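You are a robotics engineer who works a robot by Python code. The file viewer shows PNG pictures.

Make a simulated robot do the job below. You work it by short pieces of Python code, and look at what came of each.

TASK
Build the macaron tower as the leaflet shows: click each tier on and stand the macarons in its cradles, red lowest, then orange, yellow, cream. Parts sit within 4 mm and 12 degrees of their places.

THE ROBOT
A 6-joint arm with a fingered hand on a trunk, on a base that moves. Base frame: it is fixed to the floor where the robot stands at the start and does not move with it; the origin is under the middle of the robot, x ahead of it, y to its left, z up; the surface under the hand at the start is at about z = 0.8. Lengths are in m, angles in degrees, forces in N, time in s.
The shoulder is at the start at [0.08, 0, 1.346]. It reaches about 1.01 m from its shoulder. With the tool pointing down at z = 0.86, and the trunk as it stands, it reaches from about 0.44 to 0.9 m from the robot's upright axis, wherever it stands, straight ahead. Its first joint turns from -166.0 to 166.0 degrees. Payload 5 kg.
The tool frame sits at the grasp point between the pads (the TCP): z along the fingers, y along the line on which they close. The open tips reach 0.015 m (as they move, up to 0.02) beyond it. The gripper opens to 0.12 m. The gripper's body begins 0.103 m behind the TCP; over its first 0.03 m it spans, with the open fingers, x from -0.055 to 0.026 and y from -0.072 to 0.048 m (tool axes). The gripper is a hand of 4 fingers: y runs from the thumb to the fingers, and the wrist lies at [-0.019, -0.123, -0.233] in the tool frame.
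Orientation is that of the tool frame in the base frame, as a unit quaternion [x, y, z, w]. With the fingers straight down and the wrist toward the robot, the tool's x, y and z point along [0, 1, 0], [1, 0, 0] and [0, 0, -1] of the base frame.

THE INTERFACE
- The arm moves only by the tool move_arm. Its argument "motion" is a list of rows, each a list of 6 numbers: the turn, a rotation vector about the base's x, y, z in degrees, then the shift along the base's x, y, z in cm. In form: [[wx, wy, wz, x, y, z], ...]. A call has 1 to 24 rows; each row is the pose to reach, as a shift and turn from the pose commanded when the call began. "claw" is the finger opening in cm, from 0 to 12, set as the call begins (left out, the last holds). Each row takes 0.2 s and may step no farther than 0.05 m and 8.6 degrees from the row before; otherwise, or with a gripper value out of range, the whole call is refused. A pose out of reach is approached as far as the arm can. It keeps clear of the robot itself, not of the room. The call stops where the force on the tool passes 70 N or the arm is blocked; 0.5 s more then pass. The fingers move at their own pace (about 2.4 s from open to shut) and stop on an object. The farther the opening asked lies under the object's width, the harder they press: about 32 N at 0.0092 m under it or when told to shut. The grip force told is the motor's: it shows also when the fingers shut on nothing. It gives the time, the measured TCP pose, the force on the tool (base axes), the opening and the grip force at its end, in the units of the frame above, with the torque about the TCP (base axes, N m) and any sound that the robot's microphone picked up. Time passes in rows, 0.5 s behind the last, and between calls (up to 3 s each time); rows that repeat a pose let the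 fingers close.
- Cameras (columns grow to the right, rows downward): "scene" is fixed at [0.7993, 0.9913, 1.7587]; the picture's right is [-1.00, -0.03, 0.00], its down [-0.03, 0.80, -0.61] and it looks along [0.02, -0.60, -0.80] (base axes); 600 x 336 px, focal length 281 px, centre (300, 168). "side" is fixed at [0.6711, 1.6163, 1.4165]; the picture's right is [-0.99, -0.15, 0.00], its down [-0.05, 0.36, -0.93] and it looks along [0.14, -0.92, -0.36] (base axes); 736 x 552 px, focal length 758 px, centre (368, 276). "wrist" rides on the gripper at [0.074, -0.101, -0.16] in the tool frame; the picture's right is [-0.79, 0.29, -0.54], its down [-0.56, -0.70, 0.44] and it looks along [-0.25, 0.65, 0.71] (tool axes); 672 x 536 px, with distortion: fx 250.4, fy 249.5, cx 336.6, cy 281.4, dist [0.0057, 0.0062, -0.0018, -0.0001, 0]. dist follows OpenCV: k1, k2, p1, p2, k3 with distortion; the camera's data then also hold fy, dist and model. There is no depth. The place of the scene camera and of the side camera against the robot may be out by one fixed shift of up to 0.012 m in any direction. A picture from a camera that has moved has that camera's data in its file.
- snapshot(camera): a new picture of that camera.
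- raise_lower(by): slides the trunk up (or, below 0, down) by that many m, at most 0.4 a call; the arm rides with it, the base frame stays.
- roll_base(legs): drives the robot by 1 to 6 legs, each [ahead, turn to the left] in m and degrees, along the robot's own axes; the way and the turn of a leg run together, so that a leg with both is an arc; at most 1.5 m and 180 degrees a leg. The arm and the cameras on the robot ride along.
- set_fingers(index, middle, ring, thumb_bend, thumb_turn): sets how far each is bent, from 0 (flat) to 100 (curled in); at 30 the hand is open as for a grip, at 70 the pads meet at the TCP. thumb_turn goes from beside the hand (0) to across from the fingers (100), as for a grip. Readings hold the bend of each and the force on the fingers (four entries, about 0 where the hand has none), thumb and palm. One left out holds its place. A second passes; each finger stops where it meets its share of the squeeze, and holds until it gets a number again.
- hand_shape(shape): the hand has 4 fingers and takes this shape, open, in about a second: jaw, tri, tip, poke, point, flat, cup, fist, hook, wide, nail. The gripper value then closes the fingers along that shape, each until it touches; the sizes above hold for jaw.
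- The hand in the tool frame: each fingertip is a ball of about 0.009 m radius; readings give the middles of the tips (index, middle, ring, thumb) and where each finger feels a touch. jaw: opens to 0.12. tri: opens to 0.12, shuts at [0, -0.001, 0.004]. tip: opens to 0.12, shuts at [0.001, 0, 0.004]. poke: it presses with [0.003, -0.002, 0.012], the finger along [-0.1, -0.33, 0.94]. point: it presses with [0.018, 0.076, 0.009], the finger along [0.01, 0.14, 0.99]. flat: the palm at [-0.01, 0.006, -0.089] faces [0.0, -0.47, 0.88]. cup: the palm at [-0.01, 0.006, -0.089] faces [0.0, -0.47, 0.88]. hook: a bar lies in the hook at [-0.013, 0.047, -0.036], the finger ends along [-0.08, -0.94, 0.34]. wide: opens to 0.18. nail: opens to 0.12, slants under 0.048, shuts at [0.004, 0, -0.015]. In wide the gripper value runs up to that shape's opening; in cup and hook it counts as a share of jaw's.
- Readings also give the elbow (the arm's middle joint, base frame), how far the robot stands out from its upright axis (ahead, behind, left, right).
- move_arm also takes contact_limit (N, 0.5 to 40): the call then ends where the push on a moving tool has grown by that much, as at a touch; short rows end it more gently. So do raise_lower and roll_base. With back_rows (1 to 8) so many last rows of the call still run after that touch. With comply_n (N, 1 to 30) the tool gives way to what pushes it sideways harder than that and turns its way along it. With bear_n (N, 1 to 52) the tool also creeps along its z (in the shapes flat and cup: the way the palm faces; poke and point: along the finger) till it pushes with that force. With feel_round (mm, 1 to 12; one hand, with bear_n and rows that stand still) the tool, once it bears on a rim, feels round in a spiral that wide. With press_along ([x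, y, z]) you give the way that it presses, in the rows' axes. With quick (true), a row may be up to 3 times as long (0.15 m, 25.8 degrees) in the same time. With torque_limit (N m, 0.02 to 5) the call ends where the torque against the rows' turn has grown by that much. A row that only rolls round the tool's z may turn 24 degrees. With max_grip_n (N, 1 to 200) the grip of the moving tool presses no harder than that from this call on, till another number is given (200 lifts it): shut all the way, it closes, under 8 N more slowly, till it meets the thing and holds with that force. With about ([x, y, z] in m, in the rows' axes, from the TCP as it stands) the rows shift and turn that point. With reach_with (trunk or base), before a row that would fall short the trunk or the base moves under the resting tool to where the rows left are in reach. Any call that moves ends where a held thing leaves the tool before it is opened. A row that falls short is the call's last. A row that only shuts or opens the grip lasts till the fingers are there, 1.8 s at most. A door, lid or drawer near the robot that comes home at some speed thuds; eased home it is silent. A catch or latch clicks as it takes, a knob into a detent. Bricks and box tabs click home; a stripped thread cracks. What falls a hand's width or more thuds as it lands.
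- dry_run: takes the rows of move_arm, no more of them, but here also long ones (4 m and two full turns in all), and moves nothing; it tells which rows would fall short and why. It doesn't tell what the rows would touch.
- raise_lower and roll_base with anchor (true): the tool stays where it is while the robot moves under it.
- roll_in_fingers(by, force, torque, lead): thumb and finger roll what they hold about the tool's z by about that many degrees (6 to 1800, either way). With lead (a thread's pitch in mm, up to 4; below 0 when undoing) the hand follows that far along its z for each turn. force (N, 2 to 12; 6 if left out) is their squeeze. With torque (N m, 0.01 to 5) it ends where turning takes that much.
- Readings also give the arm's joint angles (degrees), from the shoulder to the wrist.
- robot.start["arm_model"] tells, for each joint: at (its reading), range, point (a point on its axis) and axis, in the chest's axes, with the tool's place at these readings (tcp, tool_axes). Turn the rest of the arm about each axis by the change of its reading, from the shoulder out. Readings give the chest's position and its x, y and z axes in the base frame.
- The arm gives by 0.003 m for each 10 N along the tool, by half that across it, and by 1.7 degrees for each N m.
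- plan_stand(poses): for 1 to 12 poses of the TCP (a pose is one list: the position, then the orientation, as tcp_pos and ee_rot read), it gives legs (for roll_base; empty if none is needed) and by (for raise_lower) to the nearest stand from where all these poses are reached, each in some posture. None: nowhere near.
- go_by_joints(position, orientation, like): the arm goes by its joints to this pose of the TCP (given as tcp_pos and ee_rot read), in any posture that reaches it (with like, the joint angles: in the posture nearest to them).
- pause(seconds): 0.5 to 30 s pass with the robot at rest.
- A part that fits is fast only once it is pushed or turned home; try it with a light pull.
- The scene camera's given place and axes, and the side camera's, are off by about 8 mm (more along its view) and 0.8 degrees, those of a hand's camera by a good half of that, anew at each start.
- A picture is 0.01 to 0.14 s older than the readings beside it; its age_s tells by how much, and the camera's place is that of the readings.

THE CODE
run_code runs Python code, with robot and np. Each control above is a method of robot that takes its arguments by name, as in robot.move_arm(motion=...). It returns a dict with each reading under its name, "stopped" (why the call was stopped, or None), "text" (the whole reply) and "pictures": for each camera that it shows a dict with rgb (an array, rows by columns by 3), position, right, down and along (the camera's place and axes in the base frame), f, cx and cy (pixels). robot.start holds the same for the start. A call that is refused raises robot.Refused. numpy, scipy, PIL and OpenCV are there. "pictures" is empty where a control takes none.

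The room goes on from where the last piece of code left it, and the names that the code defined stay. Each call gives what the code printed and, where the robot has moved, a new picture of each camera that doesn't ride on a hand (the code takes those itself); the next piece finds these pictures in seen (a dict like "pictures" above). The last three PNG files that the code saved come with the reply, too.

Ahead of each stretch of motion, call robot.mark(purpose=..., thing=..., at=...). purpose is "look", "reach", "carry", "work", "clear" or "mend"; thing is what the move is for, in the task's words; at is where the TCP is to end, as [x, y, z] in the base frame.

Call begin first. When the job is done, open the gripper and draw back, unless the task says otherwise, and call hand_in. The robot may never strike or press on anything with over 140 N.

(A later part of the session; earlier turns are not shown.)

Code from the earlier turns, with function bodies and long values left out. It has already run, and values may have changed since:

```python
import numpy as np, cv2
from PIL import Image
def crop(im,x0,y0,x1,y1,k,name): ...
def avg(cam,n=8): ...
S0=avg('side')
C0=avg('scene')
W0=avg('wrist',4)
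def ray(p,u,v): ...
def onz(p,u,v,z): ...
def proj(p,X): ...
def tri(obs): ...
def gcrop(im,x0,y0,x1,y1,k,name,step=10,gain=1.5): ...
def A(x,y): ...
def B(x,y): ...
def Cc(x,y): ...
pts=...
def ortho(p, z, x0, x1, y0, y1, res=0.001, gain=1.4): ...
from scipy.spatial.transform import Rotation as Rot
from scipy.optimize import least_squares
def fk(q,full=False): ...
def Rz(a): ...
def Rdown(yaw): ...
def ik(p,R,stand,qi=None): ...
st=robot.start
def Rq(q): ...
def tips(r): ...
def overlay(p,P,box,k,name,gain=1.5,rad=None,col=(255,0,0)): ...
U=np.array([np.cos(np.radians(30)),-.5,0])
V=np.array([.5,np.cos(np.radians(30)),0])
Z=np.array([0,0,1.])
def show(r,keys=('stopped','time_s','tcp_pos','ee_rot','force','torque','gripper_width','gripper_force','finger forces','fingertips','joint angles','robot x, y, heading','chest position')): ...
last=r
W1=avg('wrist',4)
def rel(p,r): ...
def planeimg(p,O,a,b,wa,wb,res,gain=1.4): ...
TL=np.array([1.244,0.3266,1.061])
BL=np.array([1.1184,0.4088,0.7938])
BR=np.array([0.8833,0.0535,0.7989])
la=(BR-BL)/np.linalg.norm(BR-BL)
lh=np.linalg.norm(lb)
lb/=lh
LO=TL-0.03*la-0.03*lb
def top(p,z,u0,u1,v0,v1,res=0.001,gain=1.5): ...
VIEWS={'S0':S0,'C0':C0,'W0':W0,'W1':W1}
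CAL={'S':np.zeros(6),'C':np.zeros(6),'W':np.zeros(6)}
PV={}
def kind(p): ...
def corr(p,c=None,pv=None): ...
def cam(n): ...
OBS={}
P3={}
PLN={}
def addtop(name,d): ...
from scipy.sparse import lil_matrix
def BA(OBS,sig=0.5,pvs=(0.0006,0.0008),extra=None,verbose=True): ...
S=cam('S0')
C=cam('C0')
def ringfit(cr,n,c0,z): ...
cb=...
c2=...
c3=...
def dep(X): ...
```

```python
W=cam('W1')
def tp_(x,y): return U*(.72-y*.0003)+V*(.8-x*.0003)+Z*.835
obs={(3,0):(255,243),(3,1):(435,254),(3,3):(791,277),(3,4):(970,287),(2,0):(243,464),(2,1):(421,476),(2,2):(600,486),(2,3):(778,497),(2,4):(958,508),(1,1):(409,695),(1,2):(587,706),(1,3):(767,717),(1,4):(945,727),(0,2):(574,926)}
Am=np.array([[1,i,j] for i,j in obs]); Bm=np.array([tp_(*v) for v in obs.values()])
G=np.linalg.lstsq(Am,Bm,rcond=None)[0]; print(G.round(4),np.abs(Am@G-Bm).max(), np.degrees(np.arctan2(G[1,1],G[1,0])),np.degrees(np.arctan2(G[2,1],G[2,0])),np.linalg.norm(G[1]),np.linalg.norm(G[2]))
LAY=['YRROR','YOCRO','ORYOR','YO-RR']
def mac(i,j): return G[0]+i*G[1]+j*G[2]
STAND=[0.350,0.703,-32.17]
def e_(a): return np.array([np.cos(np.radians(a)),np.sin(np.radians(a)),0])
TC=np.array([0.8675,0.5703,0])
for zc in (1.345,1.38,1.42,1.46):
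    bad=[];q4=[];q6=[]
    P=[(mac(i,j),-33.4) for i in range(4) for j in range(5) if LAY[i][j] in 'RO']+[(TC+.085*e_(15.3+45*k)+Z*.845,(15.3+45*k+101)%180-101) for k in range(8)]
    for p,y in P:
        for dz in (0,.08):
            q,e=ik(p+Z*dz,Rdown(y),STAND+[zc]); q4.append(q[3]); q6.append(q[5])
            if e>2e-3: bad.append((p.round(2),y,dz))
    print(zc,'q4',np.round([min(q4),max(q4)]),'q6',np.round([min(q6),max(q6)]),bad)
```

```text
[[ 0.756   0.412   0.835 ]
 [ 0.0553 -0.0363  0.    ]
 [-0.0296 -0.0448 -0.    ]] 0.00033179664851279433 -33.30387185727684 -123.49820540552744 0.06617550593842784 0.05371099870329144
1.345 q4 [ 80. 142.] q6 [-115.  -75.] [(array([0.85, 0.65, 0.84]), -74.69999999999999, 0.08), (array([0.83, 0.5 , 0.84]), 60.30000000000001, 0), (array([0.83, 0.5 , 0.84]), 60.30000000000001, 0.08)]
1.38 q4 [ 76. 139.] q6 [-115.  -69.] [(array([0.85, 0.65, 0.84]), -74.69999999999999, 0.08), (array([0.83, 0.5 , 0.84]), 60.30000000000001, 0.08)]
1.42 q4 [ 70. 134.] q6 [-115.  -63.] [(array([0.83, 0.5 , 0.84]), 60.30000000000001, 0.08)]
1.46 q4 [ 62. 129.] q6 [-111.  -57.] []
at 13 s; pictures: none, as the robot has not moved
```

```python
from scipy.spatial.transform import Slerp
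LOG=[]
def sync(r):
    global CP,CR
    CP=np.array(r['tcp_pos'],float); CR=Rq(r['ee_rot'])
def path(wps,vmax=.04,wmax=7.5,acc=.012,vend=.004,rad=.03):
    # wps: list of (pos,R or None); rounded corners, smooth speed; returns absolute poses, one a row
    P=[CP]+[np.array(w[0],float) for w in wps]; Rs=[CR]
    for w in wps: Rs.append(Rs[-1] if w[1] is None else w[1])
    n=len(P); sl=Slerp(np.arange(n),Rot.from_matrix(np.array(Rs))); P=np.array(P)
    L=np.maximum(np.linalg.norm(np.diff(P,axis=0),axis=1),1e-6)
    lin=lambda t: np.array([np.interp(t,np.arange(n),P[:,k]) for k in range(3)]).T
    T=[];X=[];t0=0
    for i in range(1,n):
        if i<n-1:
            ri=wps[i-1][2] if len(wps[i-1])>2 else rad
            a=min(ri/L[i-1],.5); b=min(ri/L[i],.5)
        else: a=0
        t=np.linspace(t0,i-a,100); T.append(t); X.append(lin(t))
        if i<n-1:
            s=np.linspace(0,1,60)[:,None]
            X.append((1-s)**2*lin(i-a)+2*s*(1-s)*P[i]+s**2*lin(i+b)); T.append(((1-s)**2*(i-a)+2*s*(1-s)*i+s**2*(i+b)).ravel()); t0=i+b
    T=np.concatenate(T);X=np.vstack(X); R=sl(np.clip(T,0,n-1))
    ds=np.hypot(np.linalg.norm(np.diff(X,axis=0),axis=1),np.degrees((R[1:]*R[:-1].inv()).magnitude())*vmax/wmax*.9)
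    da=np.degrees((R[1:]*R[:-1].inv()).magnitude())*vmax/wmax
    ds=np.maximum(np.maximum(np.linalg.norm(np.diff(X,axis=0),axis=1),da),1e-9); s=np.r_[0,np.cumsum(ds)]
    v=np.minimum(vmax,np.minimum(np.sqrt(2*acc*s+.003**2),np.sqrt(2*acc*.6*(s[-1]-s)+vend**2)))
    tt=np.r_[0,np.cumsum(ds/((v[1:]+v[:-1])/2))]; N=int(np.ceil(tt[-1])); ts=np.linspace(0,tt[-1],N+1)[1:]
    Xs=np.array([np.interp(ts,tt,X[:,k]) for k in range(3)]).T; Rr=sl(np.clip(np.interp(ts,tt,T),0,n-1)).as_matrix()
    return list(zip(Xs,Rr))
def rows_of(poses): return [list(np.degrees(Rot.from_matrix(R@CR.T).as_rotvec()).round(3))+list(((p-CP)*100).round(3)) for p,R in poses]
def run(poses,**kw):
    global CP,CR,last
    for k in range(0,len(poses),24):
        ch=poses[k:k+24]; r=robot.move_arm(motion=[[float(x) for x in w] for w in rows_of(ch)],**kw); last=r; kw.pop('claw',None)
        if r['stopped'] or kw.get('bear_n') or kw.get('comply_n'): sync(r); break
        CP,CR=np.array(ch[-1][0]),ch[-1][1]
    LOG.append(dict(cp=CP.copy(),cr=CR.copy(),**{k:v for k,v in r.items() if k!='pictures'}))
    return r
def hold(n): return [(CP.copy(),CR.copy())]*n
def brief(r):
    e=np.degrees(Rot.from_matrix(Rq(r['ee_rot'])@CR.T).as_rotvec())
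    print('t',r['time_s'],'stop',r['stopped'],'tcp',r['tcp_pos'],'err mm',((np.array(r['tcp_pos'])-CP)*1000).round(1),'deg',e.round(1),'F',r['force'],'w',r['gripper_width'],'gf',r['gripper_force'],'ff',r['finger forces'])
    ex=[l for l in r['text'].split('\n') if not any(l.startswith(k) for k in ('time_s','tcp_pos','ee_rot','force:','torque','gripper_','shape','bend','finger','joint','elbow','trunk tr','robot x','stands','chest'))]
    if ex: print('   ',ex)
def check(poses,zc=None):
    zc=last['chest position'][2] if zc is None else zc
    q=np.array(last['joint angles'],float); bad=[]; Q=[]
    for i,(p,R) in enumerate(poses):
        q,e=ik(p,R,STAND+[zc],q); Q.append(q)
        if e>2e-3: bad.append(i)
    Q=np.array(Q); print(len(poses),'rows; bad',bad,'qmin',Q.min(0).round(),'qmax',Q.max(0).round()); return not bad
RD_={}
def wshot(name,n=3):
    p=avg('wrist',n); VIEWS[name]=p; RD_[name]=dict(LOG[-1]) if LOG else {}; return p
tgt=mac(2,4)
robot.mark(purpose='reach',thing='first red macaron',at=[float(x) for x in tgt])
r=robot.raise_lower(by=0.12,anchor=True); last=r; sync(r); brief(r); print(r['chest position'],r['joint angles'])
r=robot.hand_shape(shape='tip'); last=r; print(r['text'])
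CR=Rdown(-32.17)
ps=path([(tgt+Z*.12,Rdown(-33.4))])
if check(ps):
    r=run(ps,claw=4.6); print(r['text']); brief(r)
    p=wshot('W2'); Image.fromarray(p['rgb']).save('a.png')
    S2=avg('side',4); gcrop(S2['rgb'],350,110,530,330,5,'b.png',gain=2)
```

```text
t 15.1 stop None tcp [0.785, 0.1385, 1.1132] err mm [0. 0. 0.] deg [0. 0. 0.] F [-0.6, 0.7, -1.4] w 0.1198 gf 0.0 ff [0.0, 0.0, 0.0, 0.0, 0.1, 0.0]
[0.3483, 0.7052, 1.4647] [29.8, 33.8, 0.0, 98.0, 17.6, -98.2, -22.0]
time_s: 16.0
tcp_pos: [0.7851, 0.1382, 1.1135]
ee_rot: [0.875, 0.484, 0.0, 0.0]
force: [0.1, 0.5, 0.0]
torque: [-0.03, 0.02, -0.01]
gripper_width: 0.1127
gripper_force: 0.2
shape: tip
bend: [31.0, 91.0, 94.0, 30.0, 97.0]
finger forces: [0.1, 0.0, 0.0, 0.0, 0.0, 0.0]
fingertips: [[0.0003, 0.0686, 0.0029], [-0.0118, -0.0033, -0.0506], [-0.033, -0.0089, -0.0614], [0.0002, -0.0698, 0.0018]]
joint angles: [29.8, 33.8, 0.0, 98.0, 17.5, -98.2, -21.9]
elbow: [0.5397, 0.4356, 1.1492]
trunk travel left (down, up): [-0.745, 0.095]
robot x, y, heading: [0.3505, 0.7016, -32.0]
stands out: [0.749, 0.296, 0.338, 0.338]
chest position: [0.3483, 0.7051, 1.4646]
chest axes: [[0.847, -0.5316, 0.0], [0.5316, 0.847, 0.0001], [0.0, -0.0001, 1.0]]
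8 rows; bad [] qmin [ 30.  19.   0.  93.  18. -98. -29.] qmax [ 32.  33.   0.  98.  18. -80. -22.]
time_s: 18.5
tcp_pos: [0.7474, 0.1607, 0.9554]
ee_rot: [0.879, 0.476, 0.0, -0.002]
force: [0.3, 0.3, -0.1]
torque: [0.01, 0.0, 0.01]
gripper_width: 0.0436
gripper_force: 0.1
shape: tip
bend: [55.0, 93.0, 95.0, 55.0, 100.0]
finger forces: [0.0, 0.0, 0.0, 0.1, 0.0, 0.0]
fingertips: [[0.0009, 0.0294, 0.0048], [-0.0108, -0.0048, -0.0563], [-0.0331, -0.0076, -0.0667], [0.0, -0.0306, 0.0032]]
joint angles: [32.2, 19.5, 0.0, 93.1, 18.4, -80.5, -28.9]
elbow: [0.4903, 0.5059, 1.0955]
joints allow a turn about the tool's z of: [130.0, -100.0]
trunk travel left (down, up): [-0.745, 0.095]
robot x, y, heading: [0.3505, 0.7016, -32.0]
stands out: [0.687, 0.296, 0.338, 0.338]
chest position: [0.3483, 0.7052, 1.4646]
chest axes: [[0.847, -0.5316, 0.0], [0.5316, 0.847, 0.0], [0.0, 0.0, 1.0]]
t 18.5 stop None tcp [0.7474, 0.1607, 0.9554] err mm [-0.6  0.5  0.4] deg [0.2 0.1 0.3] F [0.3, 0.3, -0.1] w 0.0436 gf 0.1 ff [0.0, 0.0, 0.0, 0.1, 0.0, 0.0]
at 18 s; pictures: scene, side, a.png, b.png
```

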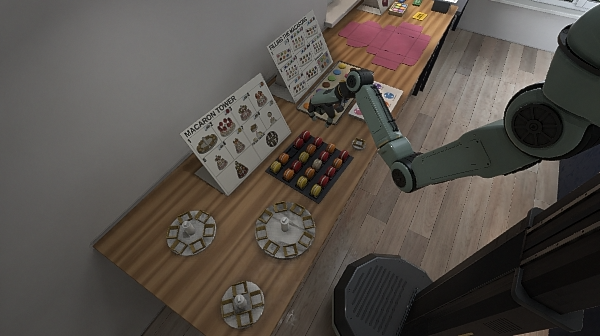

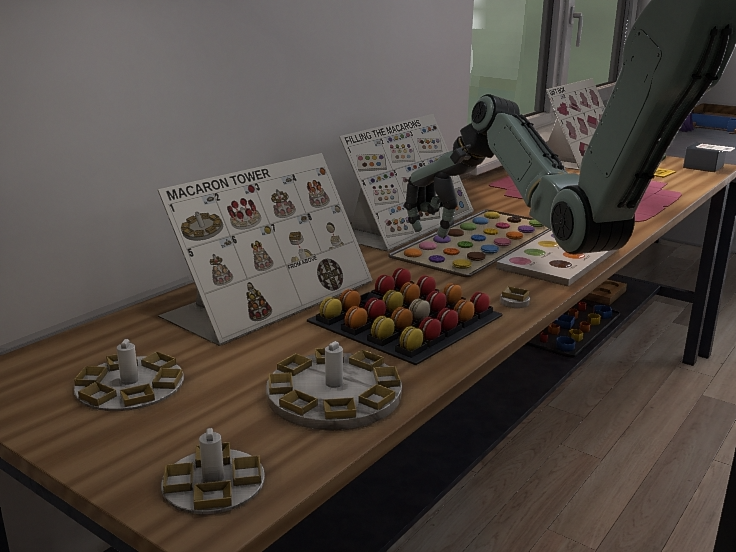

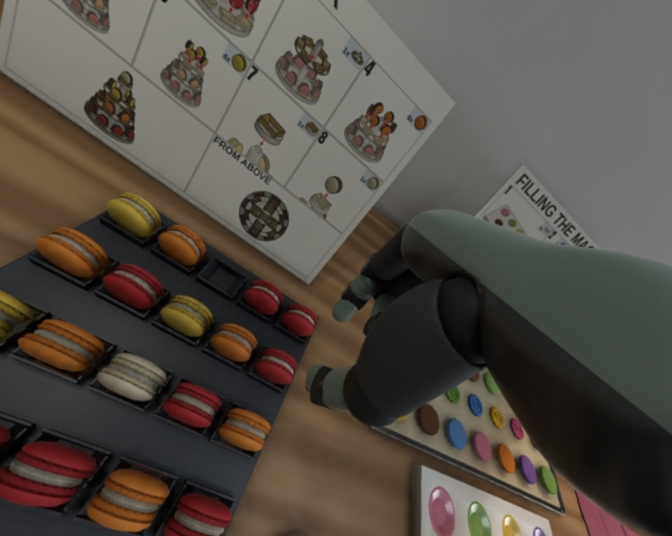

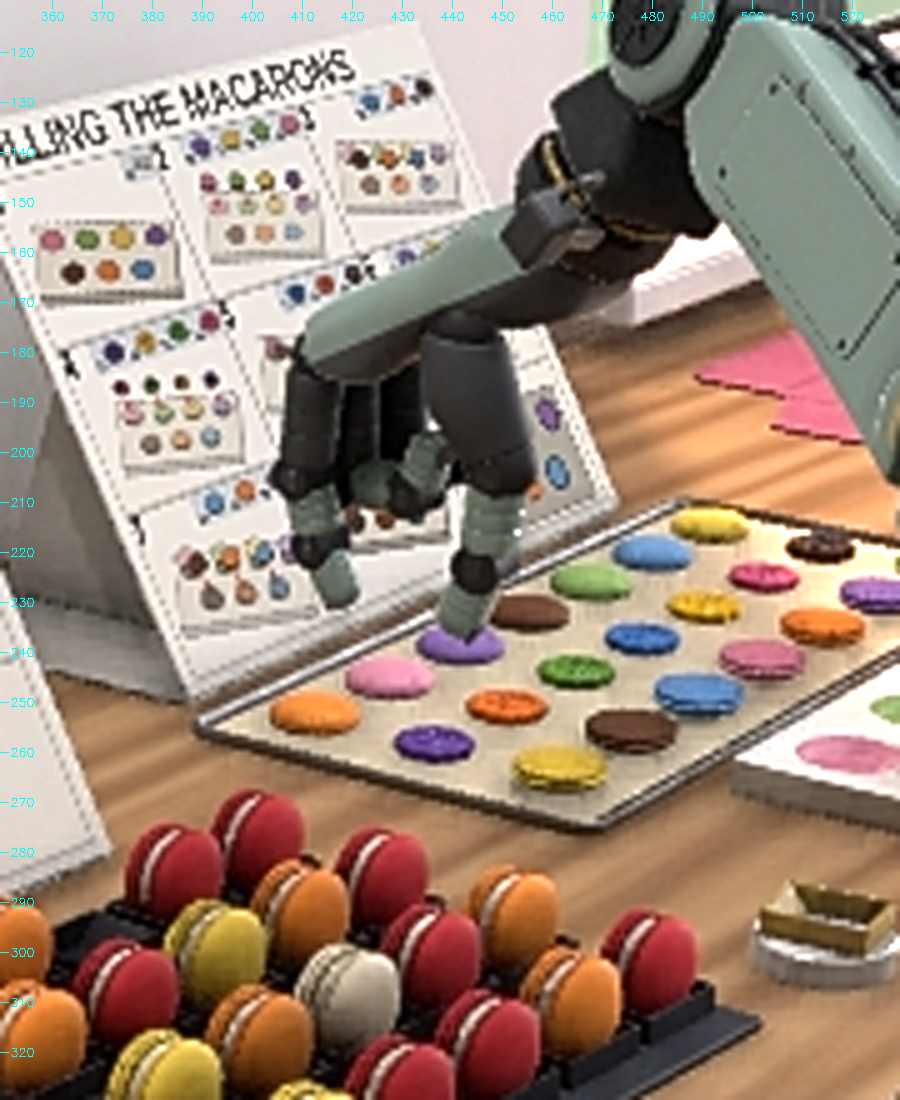

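```python
HM=np.zeros((536,672),np.uint8)
cv2.fillPoly(HM,[np.array([(672,250),(560,232),(470,203),(410,203),(330,270),(322,330),(295,360),(275,470),(330,475),(420,430),(490,385),(590,510),(640,536),(672,536)])],255)
def patch(p,X,a,b,h,res):
    s=np.arange(-h,h+1)*res; Gd=X+s[None,:,None]*a+s[:,None,None]*b
    if ((Gd-p['position'])@p['along']).min()<0.03: return None
    uv=proj(p,Gd).astype(np.float32); H,Wd=p['rgb'].shape[:2]
    if uv.min()<1 or uv[...,0].max()>Wd-2 or uv[...,1].max()>H-2: return None
    if 'dist' in p and HM[uv[...,1].astype(int),uv[...,0].astype(int)].any(): return None
    return cv2.remap(p['rgb'].astype(np.float32),uv[...,0],uv[...,1],cv2.INTER_CUBIC)
def pxcov(p,X,a,b):
    J=np.array([proj(p,X+a*.001)-proj(p,X),proj(p,X+b*.001)-proj(p,X)]).T/.001
    Ji=np.linalg.inv(J); return Ji@Ji.T
def blurcov(im,Cv,res):
    Cv=Cv/res**2+np.eye(2)*.3; k=int(np.ceil(3*np.sqrt(np.linalg.eigvalsh(Cv).max()))); k=min(k,20)
    g=np.stack(np.meshgrid(np.arange(-k,k+1),np.arange(-k,k+1)),-1); K=np.exp(-.5*np.einsum('...i,ij,...j',g,np.linalg.inv(Cv),g))
    return cv2.filter2D(im,-1,(K/K.sum()).astype(np.float32),borderType=cv2.BORDER_REFLECT)
def match(k,n,ref,h=26,sr=10,res=.0007,thr=.85):
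    a,b=PLN[k]; X=P3[k]; pr=cam(ref); p=cam(n); nrm=np.cross(a,b)
    d=ray(pr,*OBS[k][ref]); X=pr['position']+d*((X-pr['position'])@nrm)/(d@nrm)
    T=patch(pr,X,a,b,h,res); I=patch(p,X,a,b,h+sr,res)
    if T is None or I is None: return None
    T=blurcov(T,pxcov(p,X,a,b)*.4,res); I=blurcov(I,pxcov(pr,X,a,b)*.4,res)
    m=cv2.matchTemplate(I,T,cv2.TM_CCOEFF_NORMED); _,mx,_,(x,y)=cv2.minMaxLoc(m)
    if mx<thr or min(x,y)==0 or max(x,y)==2*sr: return None
    gx=(m[y,x+1]-m[y,x-1])/2; gy=(m[y+1,x]-m[y-1,x])/2
    Hs=np.array([[m[y,x+1]+m[y,x-1]-2*mx,(m[y+1,x+1]+m[y-1,x-1]-m[y+1,x-1]-m[y-1,x+1])/4],[0,m[y+1,x]+m[y-1,x]-2*mx]]);Hs[1,0]=Hs[0,1]
    ev=np.linalg.eigvalsh(-Hs)
    if ev[0]<=0 or ev[1]/ev[0]>12: return None
    dx,dy=-np.linalg.solve(Hs,[gx,gy])
    if max(abs(dx),abs(dy))>1: return None
    return proj(p,X+a*(x+dx-sr)*res+b*(y+dy-sr)*res)
REF={}
def newfeat(k,ref,X,a,b):
    P3[k]=np.array(X); PLN[k]=(a,b); REF[k]=ref; OBS[k]={ref:proj(cam(ref),X)}
# leaflet plane
Lp=np.array([P3[k] for k in ('l0','l1','l2','l3','l4','lTL','lBR','leafN')]); Lc=Lp.mean(0); Ln=np.linalg.svd(Lp-Lc)[2][2]
la2=np.cross(Ln,Z); la2/=np.linalg.norm(la2); la2*=np.sign(la2@la); lb2=np.cross(Ln,la2); lb2*=-np.sign(lb2[2])
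def onplane(p,uv,c,nn):
    d=ray(p,*uv); return p['position']+d*((c-p['position'])@nn)/(d@nn)
for i,(x,y) in enumerate([(200,160),(330,160),(470,160),(600,160),(720,165),(130,330),(270,230),(440,330),(440,410),(580,240),(760,320),(760,420),(900,240),(1070,320),(1070,420),(1190,245),(120,590),(120,690),(270,510),(440,590),(440,690),(580,510),(750,610),(750,740),(895,510),(1065,620),(1065,720),(1185,520),(275,830),(275,960),(650,770),(810,775),(860,870),(950,870),(860,960),(950,960)]):
    uv=proj(W1,LO+la*x*.00035+lb*y*.00035); newfeat('L%d'%i,'W1',onplane(cam('W1'),uv,Lc,Ln),la2,lb2)
e1=(P3['c4']-P3['c1'])/4; e2=(P3['c2']-P3['c1'])/2
for i in range(7):
    for j in range(3): newfeat('K%d%d'%(i,j),'W0',P3['c1']+i*e1+j*e2,-V,-U)
newfeat('empty','W1',onz(cam('W1'),*proj(W,tp_(617,281)),0.818),-V,-U)
def matchall(ns,keys=None,**kw):
    for n in ns:
        c=0
        for k in (keys or REF):
            if n==REF[k]: continue
            if n in ('S0','C0') and k=='empty': continue
            m=match(k,n,REF[k],**kw)
            if m is not None: OBS[k][n]=m; c+=1
            else: OBS[k].pop(n,None)
for k in ('c1','c2','c3','c4','c5','c6','l1','l2','l3','l4'): OBS.pop(k,None)
for it in range(2):
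    matchall(['W0','W1','W2','S0','C0']); BA(OBS,sig=0.3,verbose=it==1)
for k in ('tFR','tFL','tNL','tNR','lBR','leafN','basepost','t2post','t3post','top','empty'): print(k,P3[k].round(4))
tp=tips(last); VIEWS['S2']=S2
a=overlay(cam('W2'),tp[[0,3]],(290,270,390,420),6,None,rad=.009); b=overlay(cam('S2'),tp[[0,3]],(400,200,460,245),20,None,rad=.009,gain=2)
Image.fromarray(np.hstack([a,b])).save('a.png')
Image.fromarray(top(cam('W2'),.835,.4,.72,.45,.8,.0003,1.8)).save('b.png')
Image.fromarray(planeimg(cam('W2'),Lc-.2*la2-.16*lb2,la2,lb2,0.43,0.33,0.0003,2)).save('c.png')
```

```text
C0 46 med 0.08 max 0.50 
S0 47 med 0.05 max 0.41 
W0 28 med 0.05 max 0.20 [ 0.02  0.07  0.04 -0.01 -0.   -0.01]
W1 42 med 0.05 max 0.33 [ 0.07 -0.03 -0.22  0.03 -0.01  0.02]
W2 24 med 0.03 max 0.12 [-0.08 -0.08  0.15 -0.02  0.01 -0.01]
S [  2.1  -3.2 -12. ] [-0.26  0.58 -0.01] sd [6.4 5.6 5.9] [0.17 0.2  0.16]
C [-2.   3.6 -8.3] [-0.78  0.15  0.01] sd [5.3 5.4 4.8] [0.23 0.22 0.19]
W [ 1.4 -0.7  3.3] [-0.05  0.18 -0.33] sd [3.1 3.  3.1] [0.15 0.14 0.16]
tFR [0.8153 0.0771 0.8053]
tFL [0.9677 0.3118 0.8074]
tNL [0.7444 0.4582 0.8036]
tNR [0.5881 0.2215 0.8037]
lBR [0.8693 0.0855 0.8059]
leafN [1.1036 0.4361 0.8044]
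basepost [0.8664 0.5717 0.8816]
t2post [1.2024 0.5944 0.8729]
t3post [0.9846 0.8211 0.8688]
top [0.5639 0.1555 0.8263]
empty [0.8626 0.2132 0.818 ]
at 18 s; pictures: a.png, b.png, c.png
```

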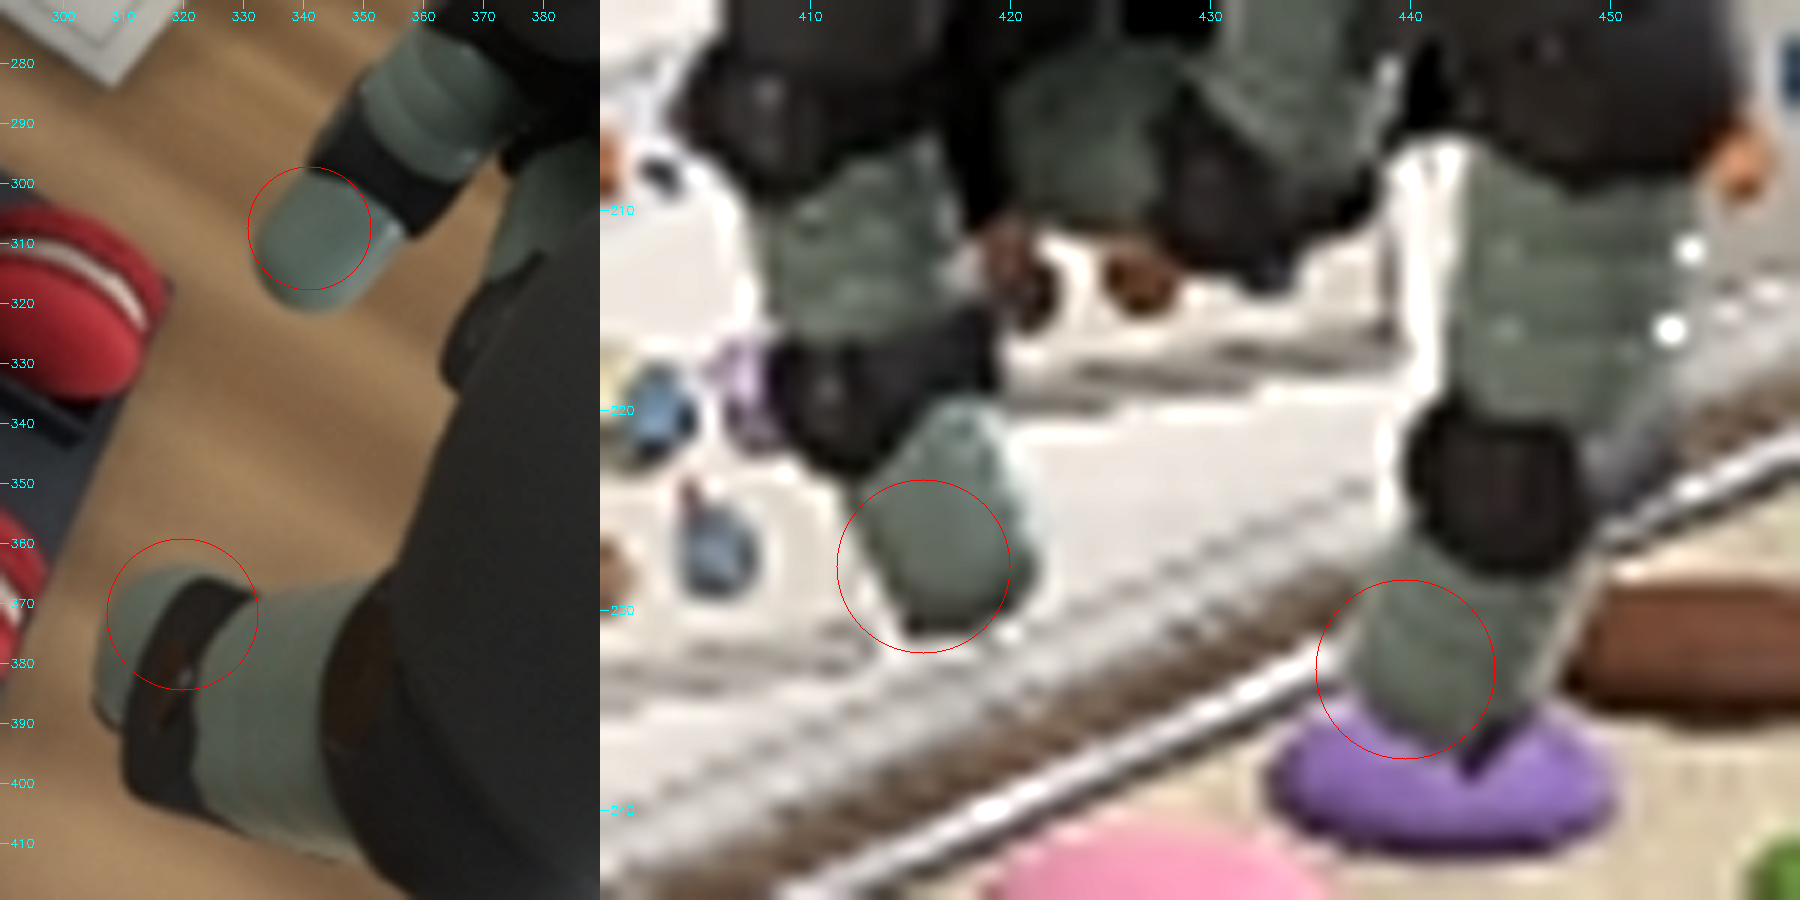

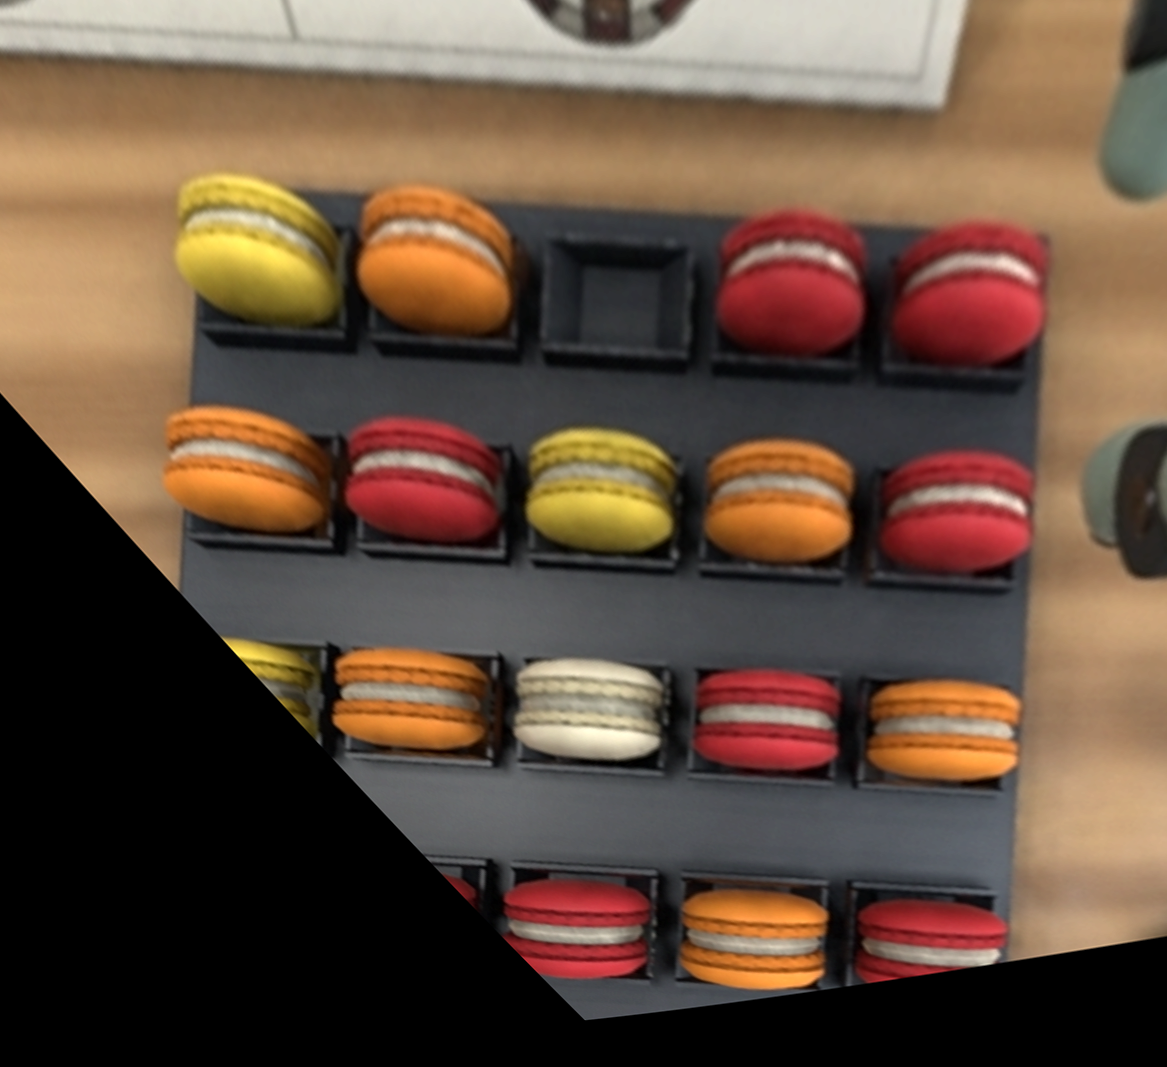

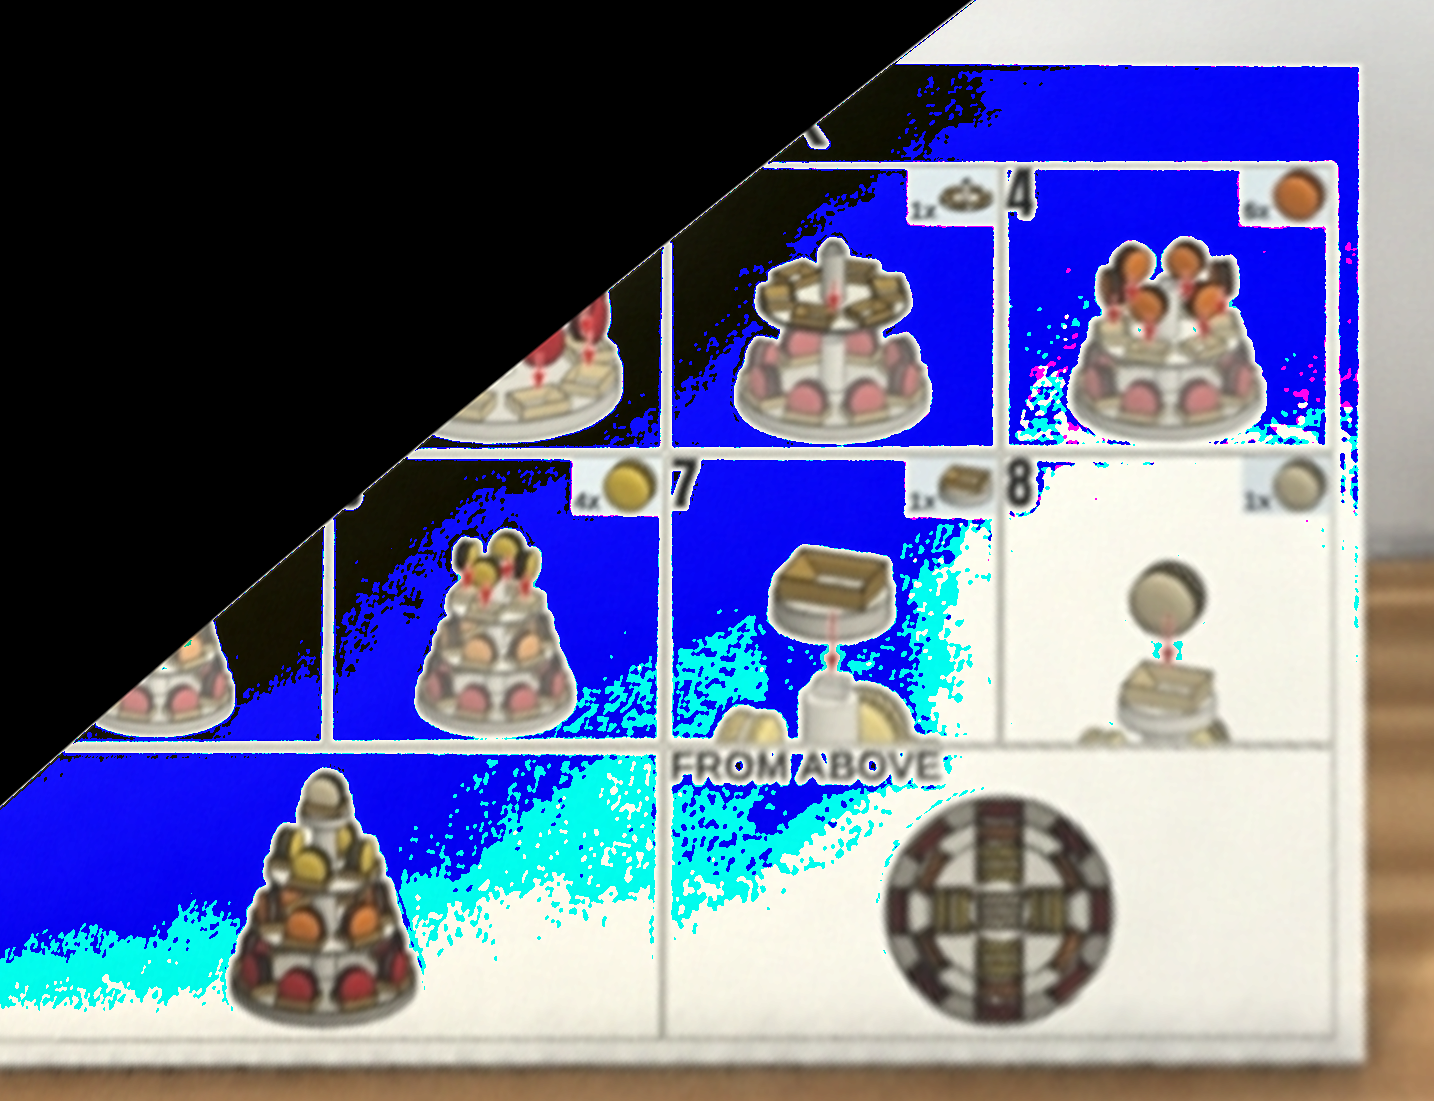

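```python
RD_['W0']=st; RD_['W1']=dict(tcp_pos=[0.784,0.1383,1.1125],ee_rot=[0.875,0.483,0,0])
RELS=[rel(VIEWS[n],RD_[n]) for n in ('W0','W1','W2')]
def updrel():
    global PCT,RCT
    PCT=np.clip(np.mean([a for a,b in RELS],0),np.array([.074,-.101,-.16])-.0005,np.array([.074,-.101,-.16])+.0005)
    RCT=Rot.from_matrix(np.array([b for a,b in RELS])).mean().as_matrix()
updrel(); print([a.round(4) for a,b in RELS],PCT)
def toolpose(p):
    M=Rot.from_matrix(np.array([p['right'],p['down'],p['along']]).T).as_matrix(); R=M@RCT.T
    return p['position']-R@PCT,R
tP,tR=toolpose(VIEWS['W2']); print(tP,CP)
ft=tP+np.array(last['fingertips'])@tR.T
# shift of the wrist camera on the tool (moves the whole reconstruction along) from the fingertips
ob=[('W2',0,(342,311.5)),('W2',3,(318,377)),('S2',0,(416.7,227)),('S2',3,(441.2,232.3))]
def f(d): return np.r_[np.concatenate([(proj(cam(n),ft[i]-d)-uv)*(2 if n=='S2' else .8) for n,i,uv in ob]),d/.004]
d=least_squares(f,np.zeros(3)).x; print('world shift',d*1000,f(d).round(1))
def macpts(R=.0225,Hh=.015):
    prof=[(0,1),(.3,.985),(.55,.93),(.75,.83),(.9,.66),(.98,.47),(1,.3)]
    out=[]
    for rr,hh in prof:
        for t in np.linspace(0,2*np.pi,48,endpoint=False):
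            for s in (1,-1): out.append((s*hh*Hh,rr*R*np.cos(t),rr*R*np.sin(t)))
    return np.array(out)
def drawmac(c,p,X,yaw,box,k,col=(0,255,255),R=None):
    Q=X+macpts()@(Rz(yaw) if R is None else R).T; uv=(proj(p,Q)-box[:2]+.5)*k
    cv2.polylines(c,[cv2.convexHull((uv*16).astype(np.int32))],True,col,1,cv2.LINE_AA,4)
def colmask(im,c):
    h=cv2.cvtColor(im,cv2.COLOR_RGB2HSV).astype(float); H,Sa,Va=h[...,0],h[...,1],h[...,2]
    return Sa*((H<5)|(H>165)) if c=='R' else None
def edgefit(views,X,R0,its=5,srch=3.,fixR=True):
    # fit the outline of a macaron to colour edges; returns centre
    X=np.array(X,float); MP=macpts()@R0.T
    for it in range(its):
        Aa=[];bb=[]
        for p in views:
            im=cv2.GaussianBlur(p['rgb'].astype(np.float32),(0,0),.6)
            uv=proj(p,X+MP); hi=cv2.convexHull(uv.astype(np.float32),returnPoints=False).ravel(); h=uv[hi]
            t=np.roll(h,-1,0)-np.roll(h,1,0); n=np.stack([t[:,1],-t[:,0]],1); n/=np.linalg.norm(n,axis=1)[:,None]+1e-9; n*=np.sign(((h-h.mean(0))*n).sum(1))[:,None]
            s=np.arange(-srch,srch+.01,.25); g=(h[:,None]+s[None,:,None]*n[:,None]).astype(np.float32)
            val=cv2.remap(im,g[...,0],g[...,1],cv2.INTER_LINEAR); sat=val.max(-1)-val.min(-1)+.3*val.max(-1); gr=-np.gradient(sat,axis=1)
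            j=gr.argmax(1); ok=(j>0)&(j<len(s)-1)&(gr.max(1)>1.5)&(h[:,0]>4)&(h[:,1]>4)&(h[:,1]<im.shape[0]-5)
            J=np.stack([(proj(p,X+MP[hi]+e*1e-4)-h)/1e-4 for e in np.eye(3)],-1)
            sc=p['f']/np.linalg.norm(X-p['position'])
            Aa.append(np.c_[np.einsum('ni,nij->nj',n,J),np.full(len(h),sc)][ok]); bb.append(s[j][ok])
        Aa=np.vstack(Aa);bb=np.concatenate(bb); w=np.ones(len(bb))
        for _ in range(6):
            x=np.linalg.solve(Aa.T@(Aa*w[:,None])+np.eye(4)*1e4,Aa.T@(w*bb)); w=1/(1+((Aa@x-bb)/.5)**2)
        X+=x[:3]
    return X,x[3],np.median(abs(Aa@x-bb))
MC={}
for i in range(4):
    for j in range(5):
        if LAY[i][j]=='-' or (i,j) in ((0,0),(0,1),(1,0)): continue
        X,g,e=edgefit([cam('W1'),cam('W2'),cam('S0')],mac(i,j)+[-.001,0,-.003],Rz(-33.4)); MC[i,j]=X; print(i,j,LAY[i][j],X.round(4),round(g*1000,1),round(e,2))
Am=np.array([[1,i,j] for i,j in MC]); Bm=np.array(list(MC.values()))
G=np.linalg.lstsq(Am,Bm,rcond=None)[0]; print(G.round(4),np.abs(Am@G-Bm).max(0))
for nm,box,k,fn in (('W2',(0,170,340,536),3,'a.png'),('S0',(305,260,505,365),7,'b.png')):
    c=gcrop(VIEWS[nm]['rgb'],*box,k,None,step=20)
    for X in MC.values(): drawmac(c,cam(nm),X,-33.4,np.array(box),k)
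    Image.fromarray(c).save(fn)
```

```text
[array([ 0.0735, -0.102 , -0.1595]), array([ 0.0742, -0.1012, -0.1613]), array([ 0.074 , -0.1015, -0.1594])] [ 0.07390976 -0.1015     -0.16006772]
[0.74777951 0.16081129 0.9548019 ] [0.74803447 0.1602021  0.955     ]
world shift [ 3.55113128 -2.31208944 -2.69727883] [-0.8 -1.2  0.9 -0.4  0.9  0.5  0.3  0.3  0.9 -0.6 -0.7]
0 2 R [0.6961 0.3226 0.8317] -1.6 0.61
0 3 O [0.6663 0.2779 0.832 ] -0.9 0.45
0 4 R [0.6365 0.2329 0.8317] -0.5 0.3
1 1 O [0.7812 0.3317 0.831 ] -1.0 0.51
1 2 C [0.7515 0.2865 0.8306] -0.7 0.41
1 3 R [0.7218 0.2413 0.8307] -0.8 0.37
1 4 O [0.692  0.1964 0.8316] -0.9 0.39
2 0 O [0.8661 0.3403 0.831 ] -0.4 0.47
2 1 R [0.8369 0.2953 0.8302] -0.1 0.42
2 2 Y [0.807  0.2502 0.8304] -0.2 0.37
2 3 O [0.7772 0.2049 0.8304] 0.0 0.33
2 4 R [0.7473 0.1599 0.831 ] -0.3 0.34
3 0 Y [0.9219 0.304  0.8305] 0.0 0.33
3 1 O [0.8921 0.2589 0.8308] -0.0 0.46
3 3 R [0.8326 0.1685 0.8308] -0.1 0.36
3 4 R [0.8031 0.1234 0.8306] -0.3 0.35
[[ 7.555e-01  4.132e-01  8.313e-01]
 [ 5.550e-02 -3.640e-02 -3.000e-04]
 [-2.970e-02 -4.510e-02  1.000e-04]] [0.00028718 0.00034642 0.0005752 ]
at 18 s; pictures: a.png, b.png
```

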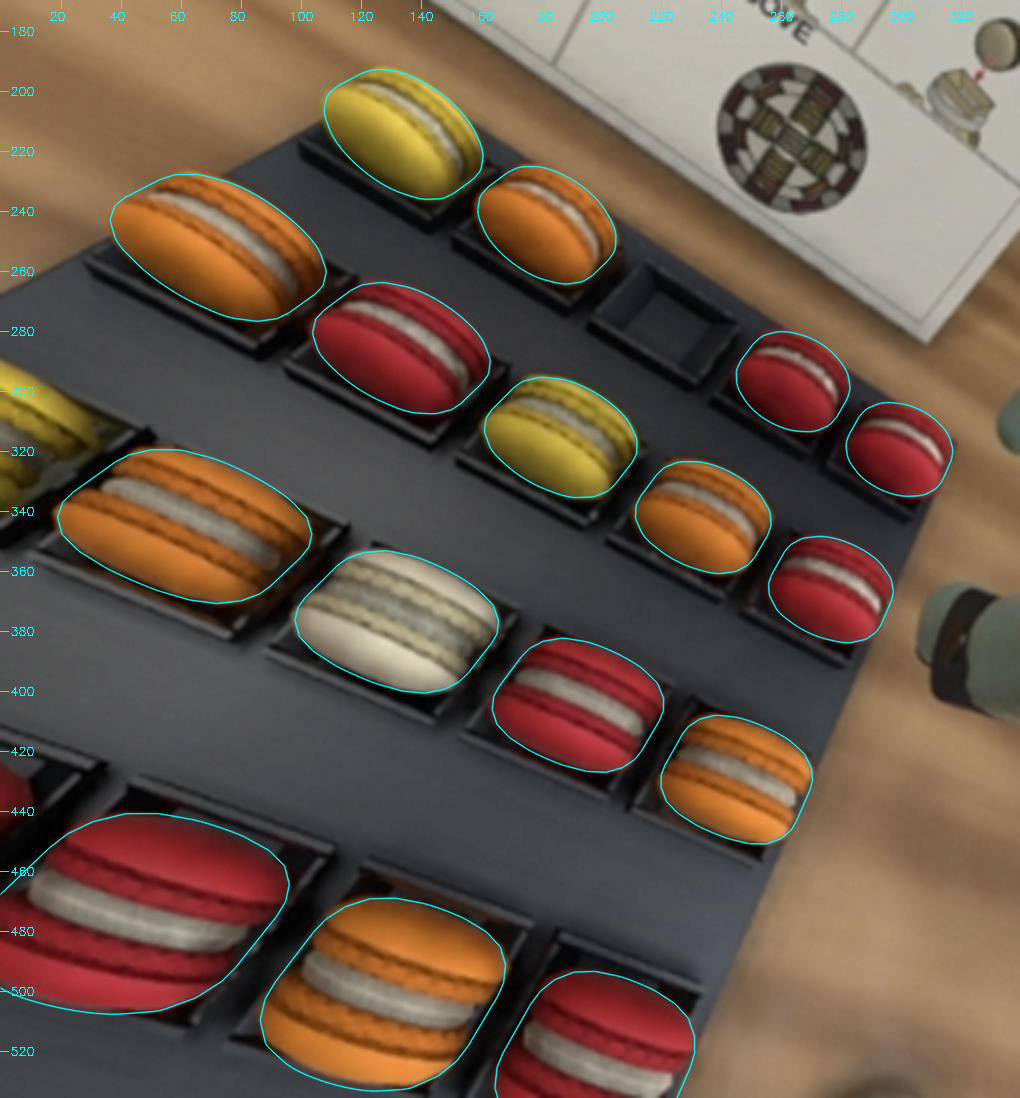

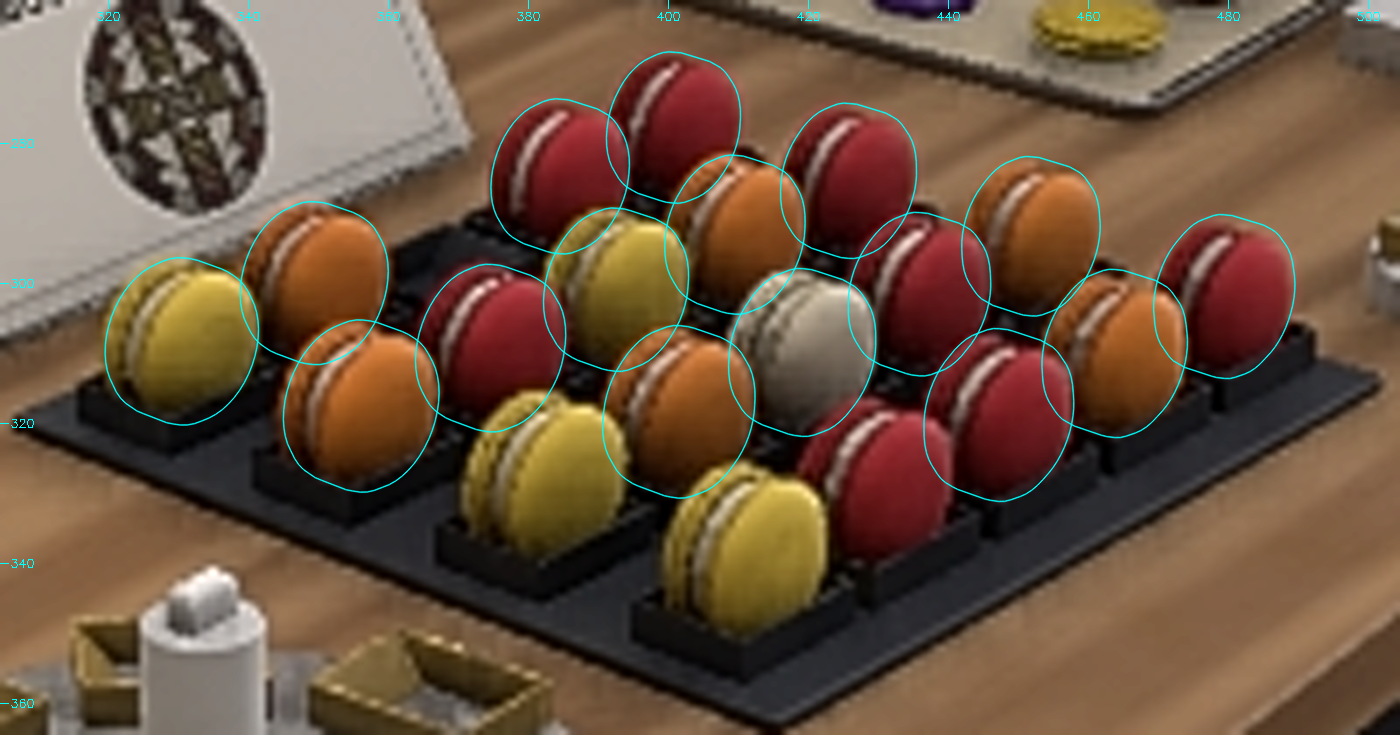

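```python
DW=np.array([.0029,-.0019,-.0024])
TY=-33.35
def graspP(X,R,dz=0.001): return X-R@np.array([0.0004,-0.0006,0.004])+Z*dz
g=graspP(MC[2,4]+DW,Rdown(TY)); print(g)
ps=path([(g+Z*.05,Rdown(TY)),(g,None)],vmax=.025)
r=run(ps); brief(r)
p=wshot('W3'); S3=avg('side',4); VIEWS['S3']=S3
gcrop(p['rgb'],230,230,430,430,5,'a.png',step=20); gcrop(S3['rgb'],385,235,475,315,12,'b.png',gain=2.2)
```

```text
[0.75046963 0.1573332  0.83363253]
t 20.4 stop None tcp [0.7491, 0.1591, 0.8326] err mm [-1.4  1.8 -1. ] deg [0.3 0.2 0.2] F [-0.2, 0.0, 0.0] w 0.0445 gf 0.1 ff [0.0, 0.1, 0.0, 0.1, 0.1, 0.0]
at 20 s; pictures: scene, side, a.png, b.png
```

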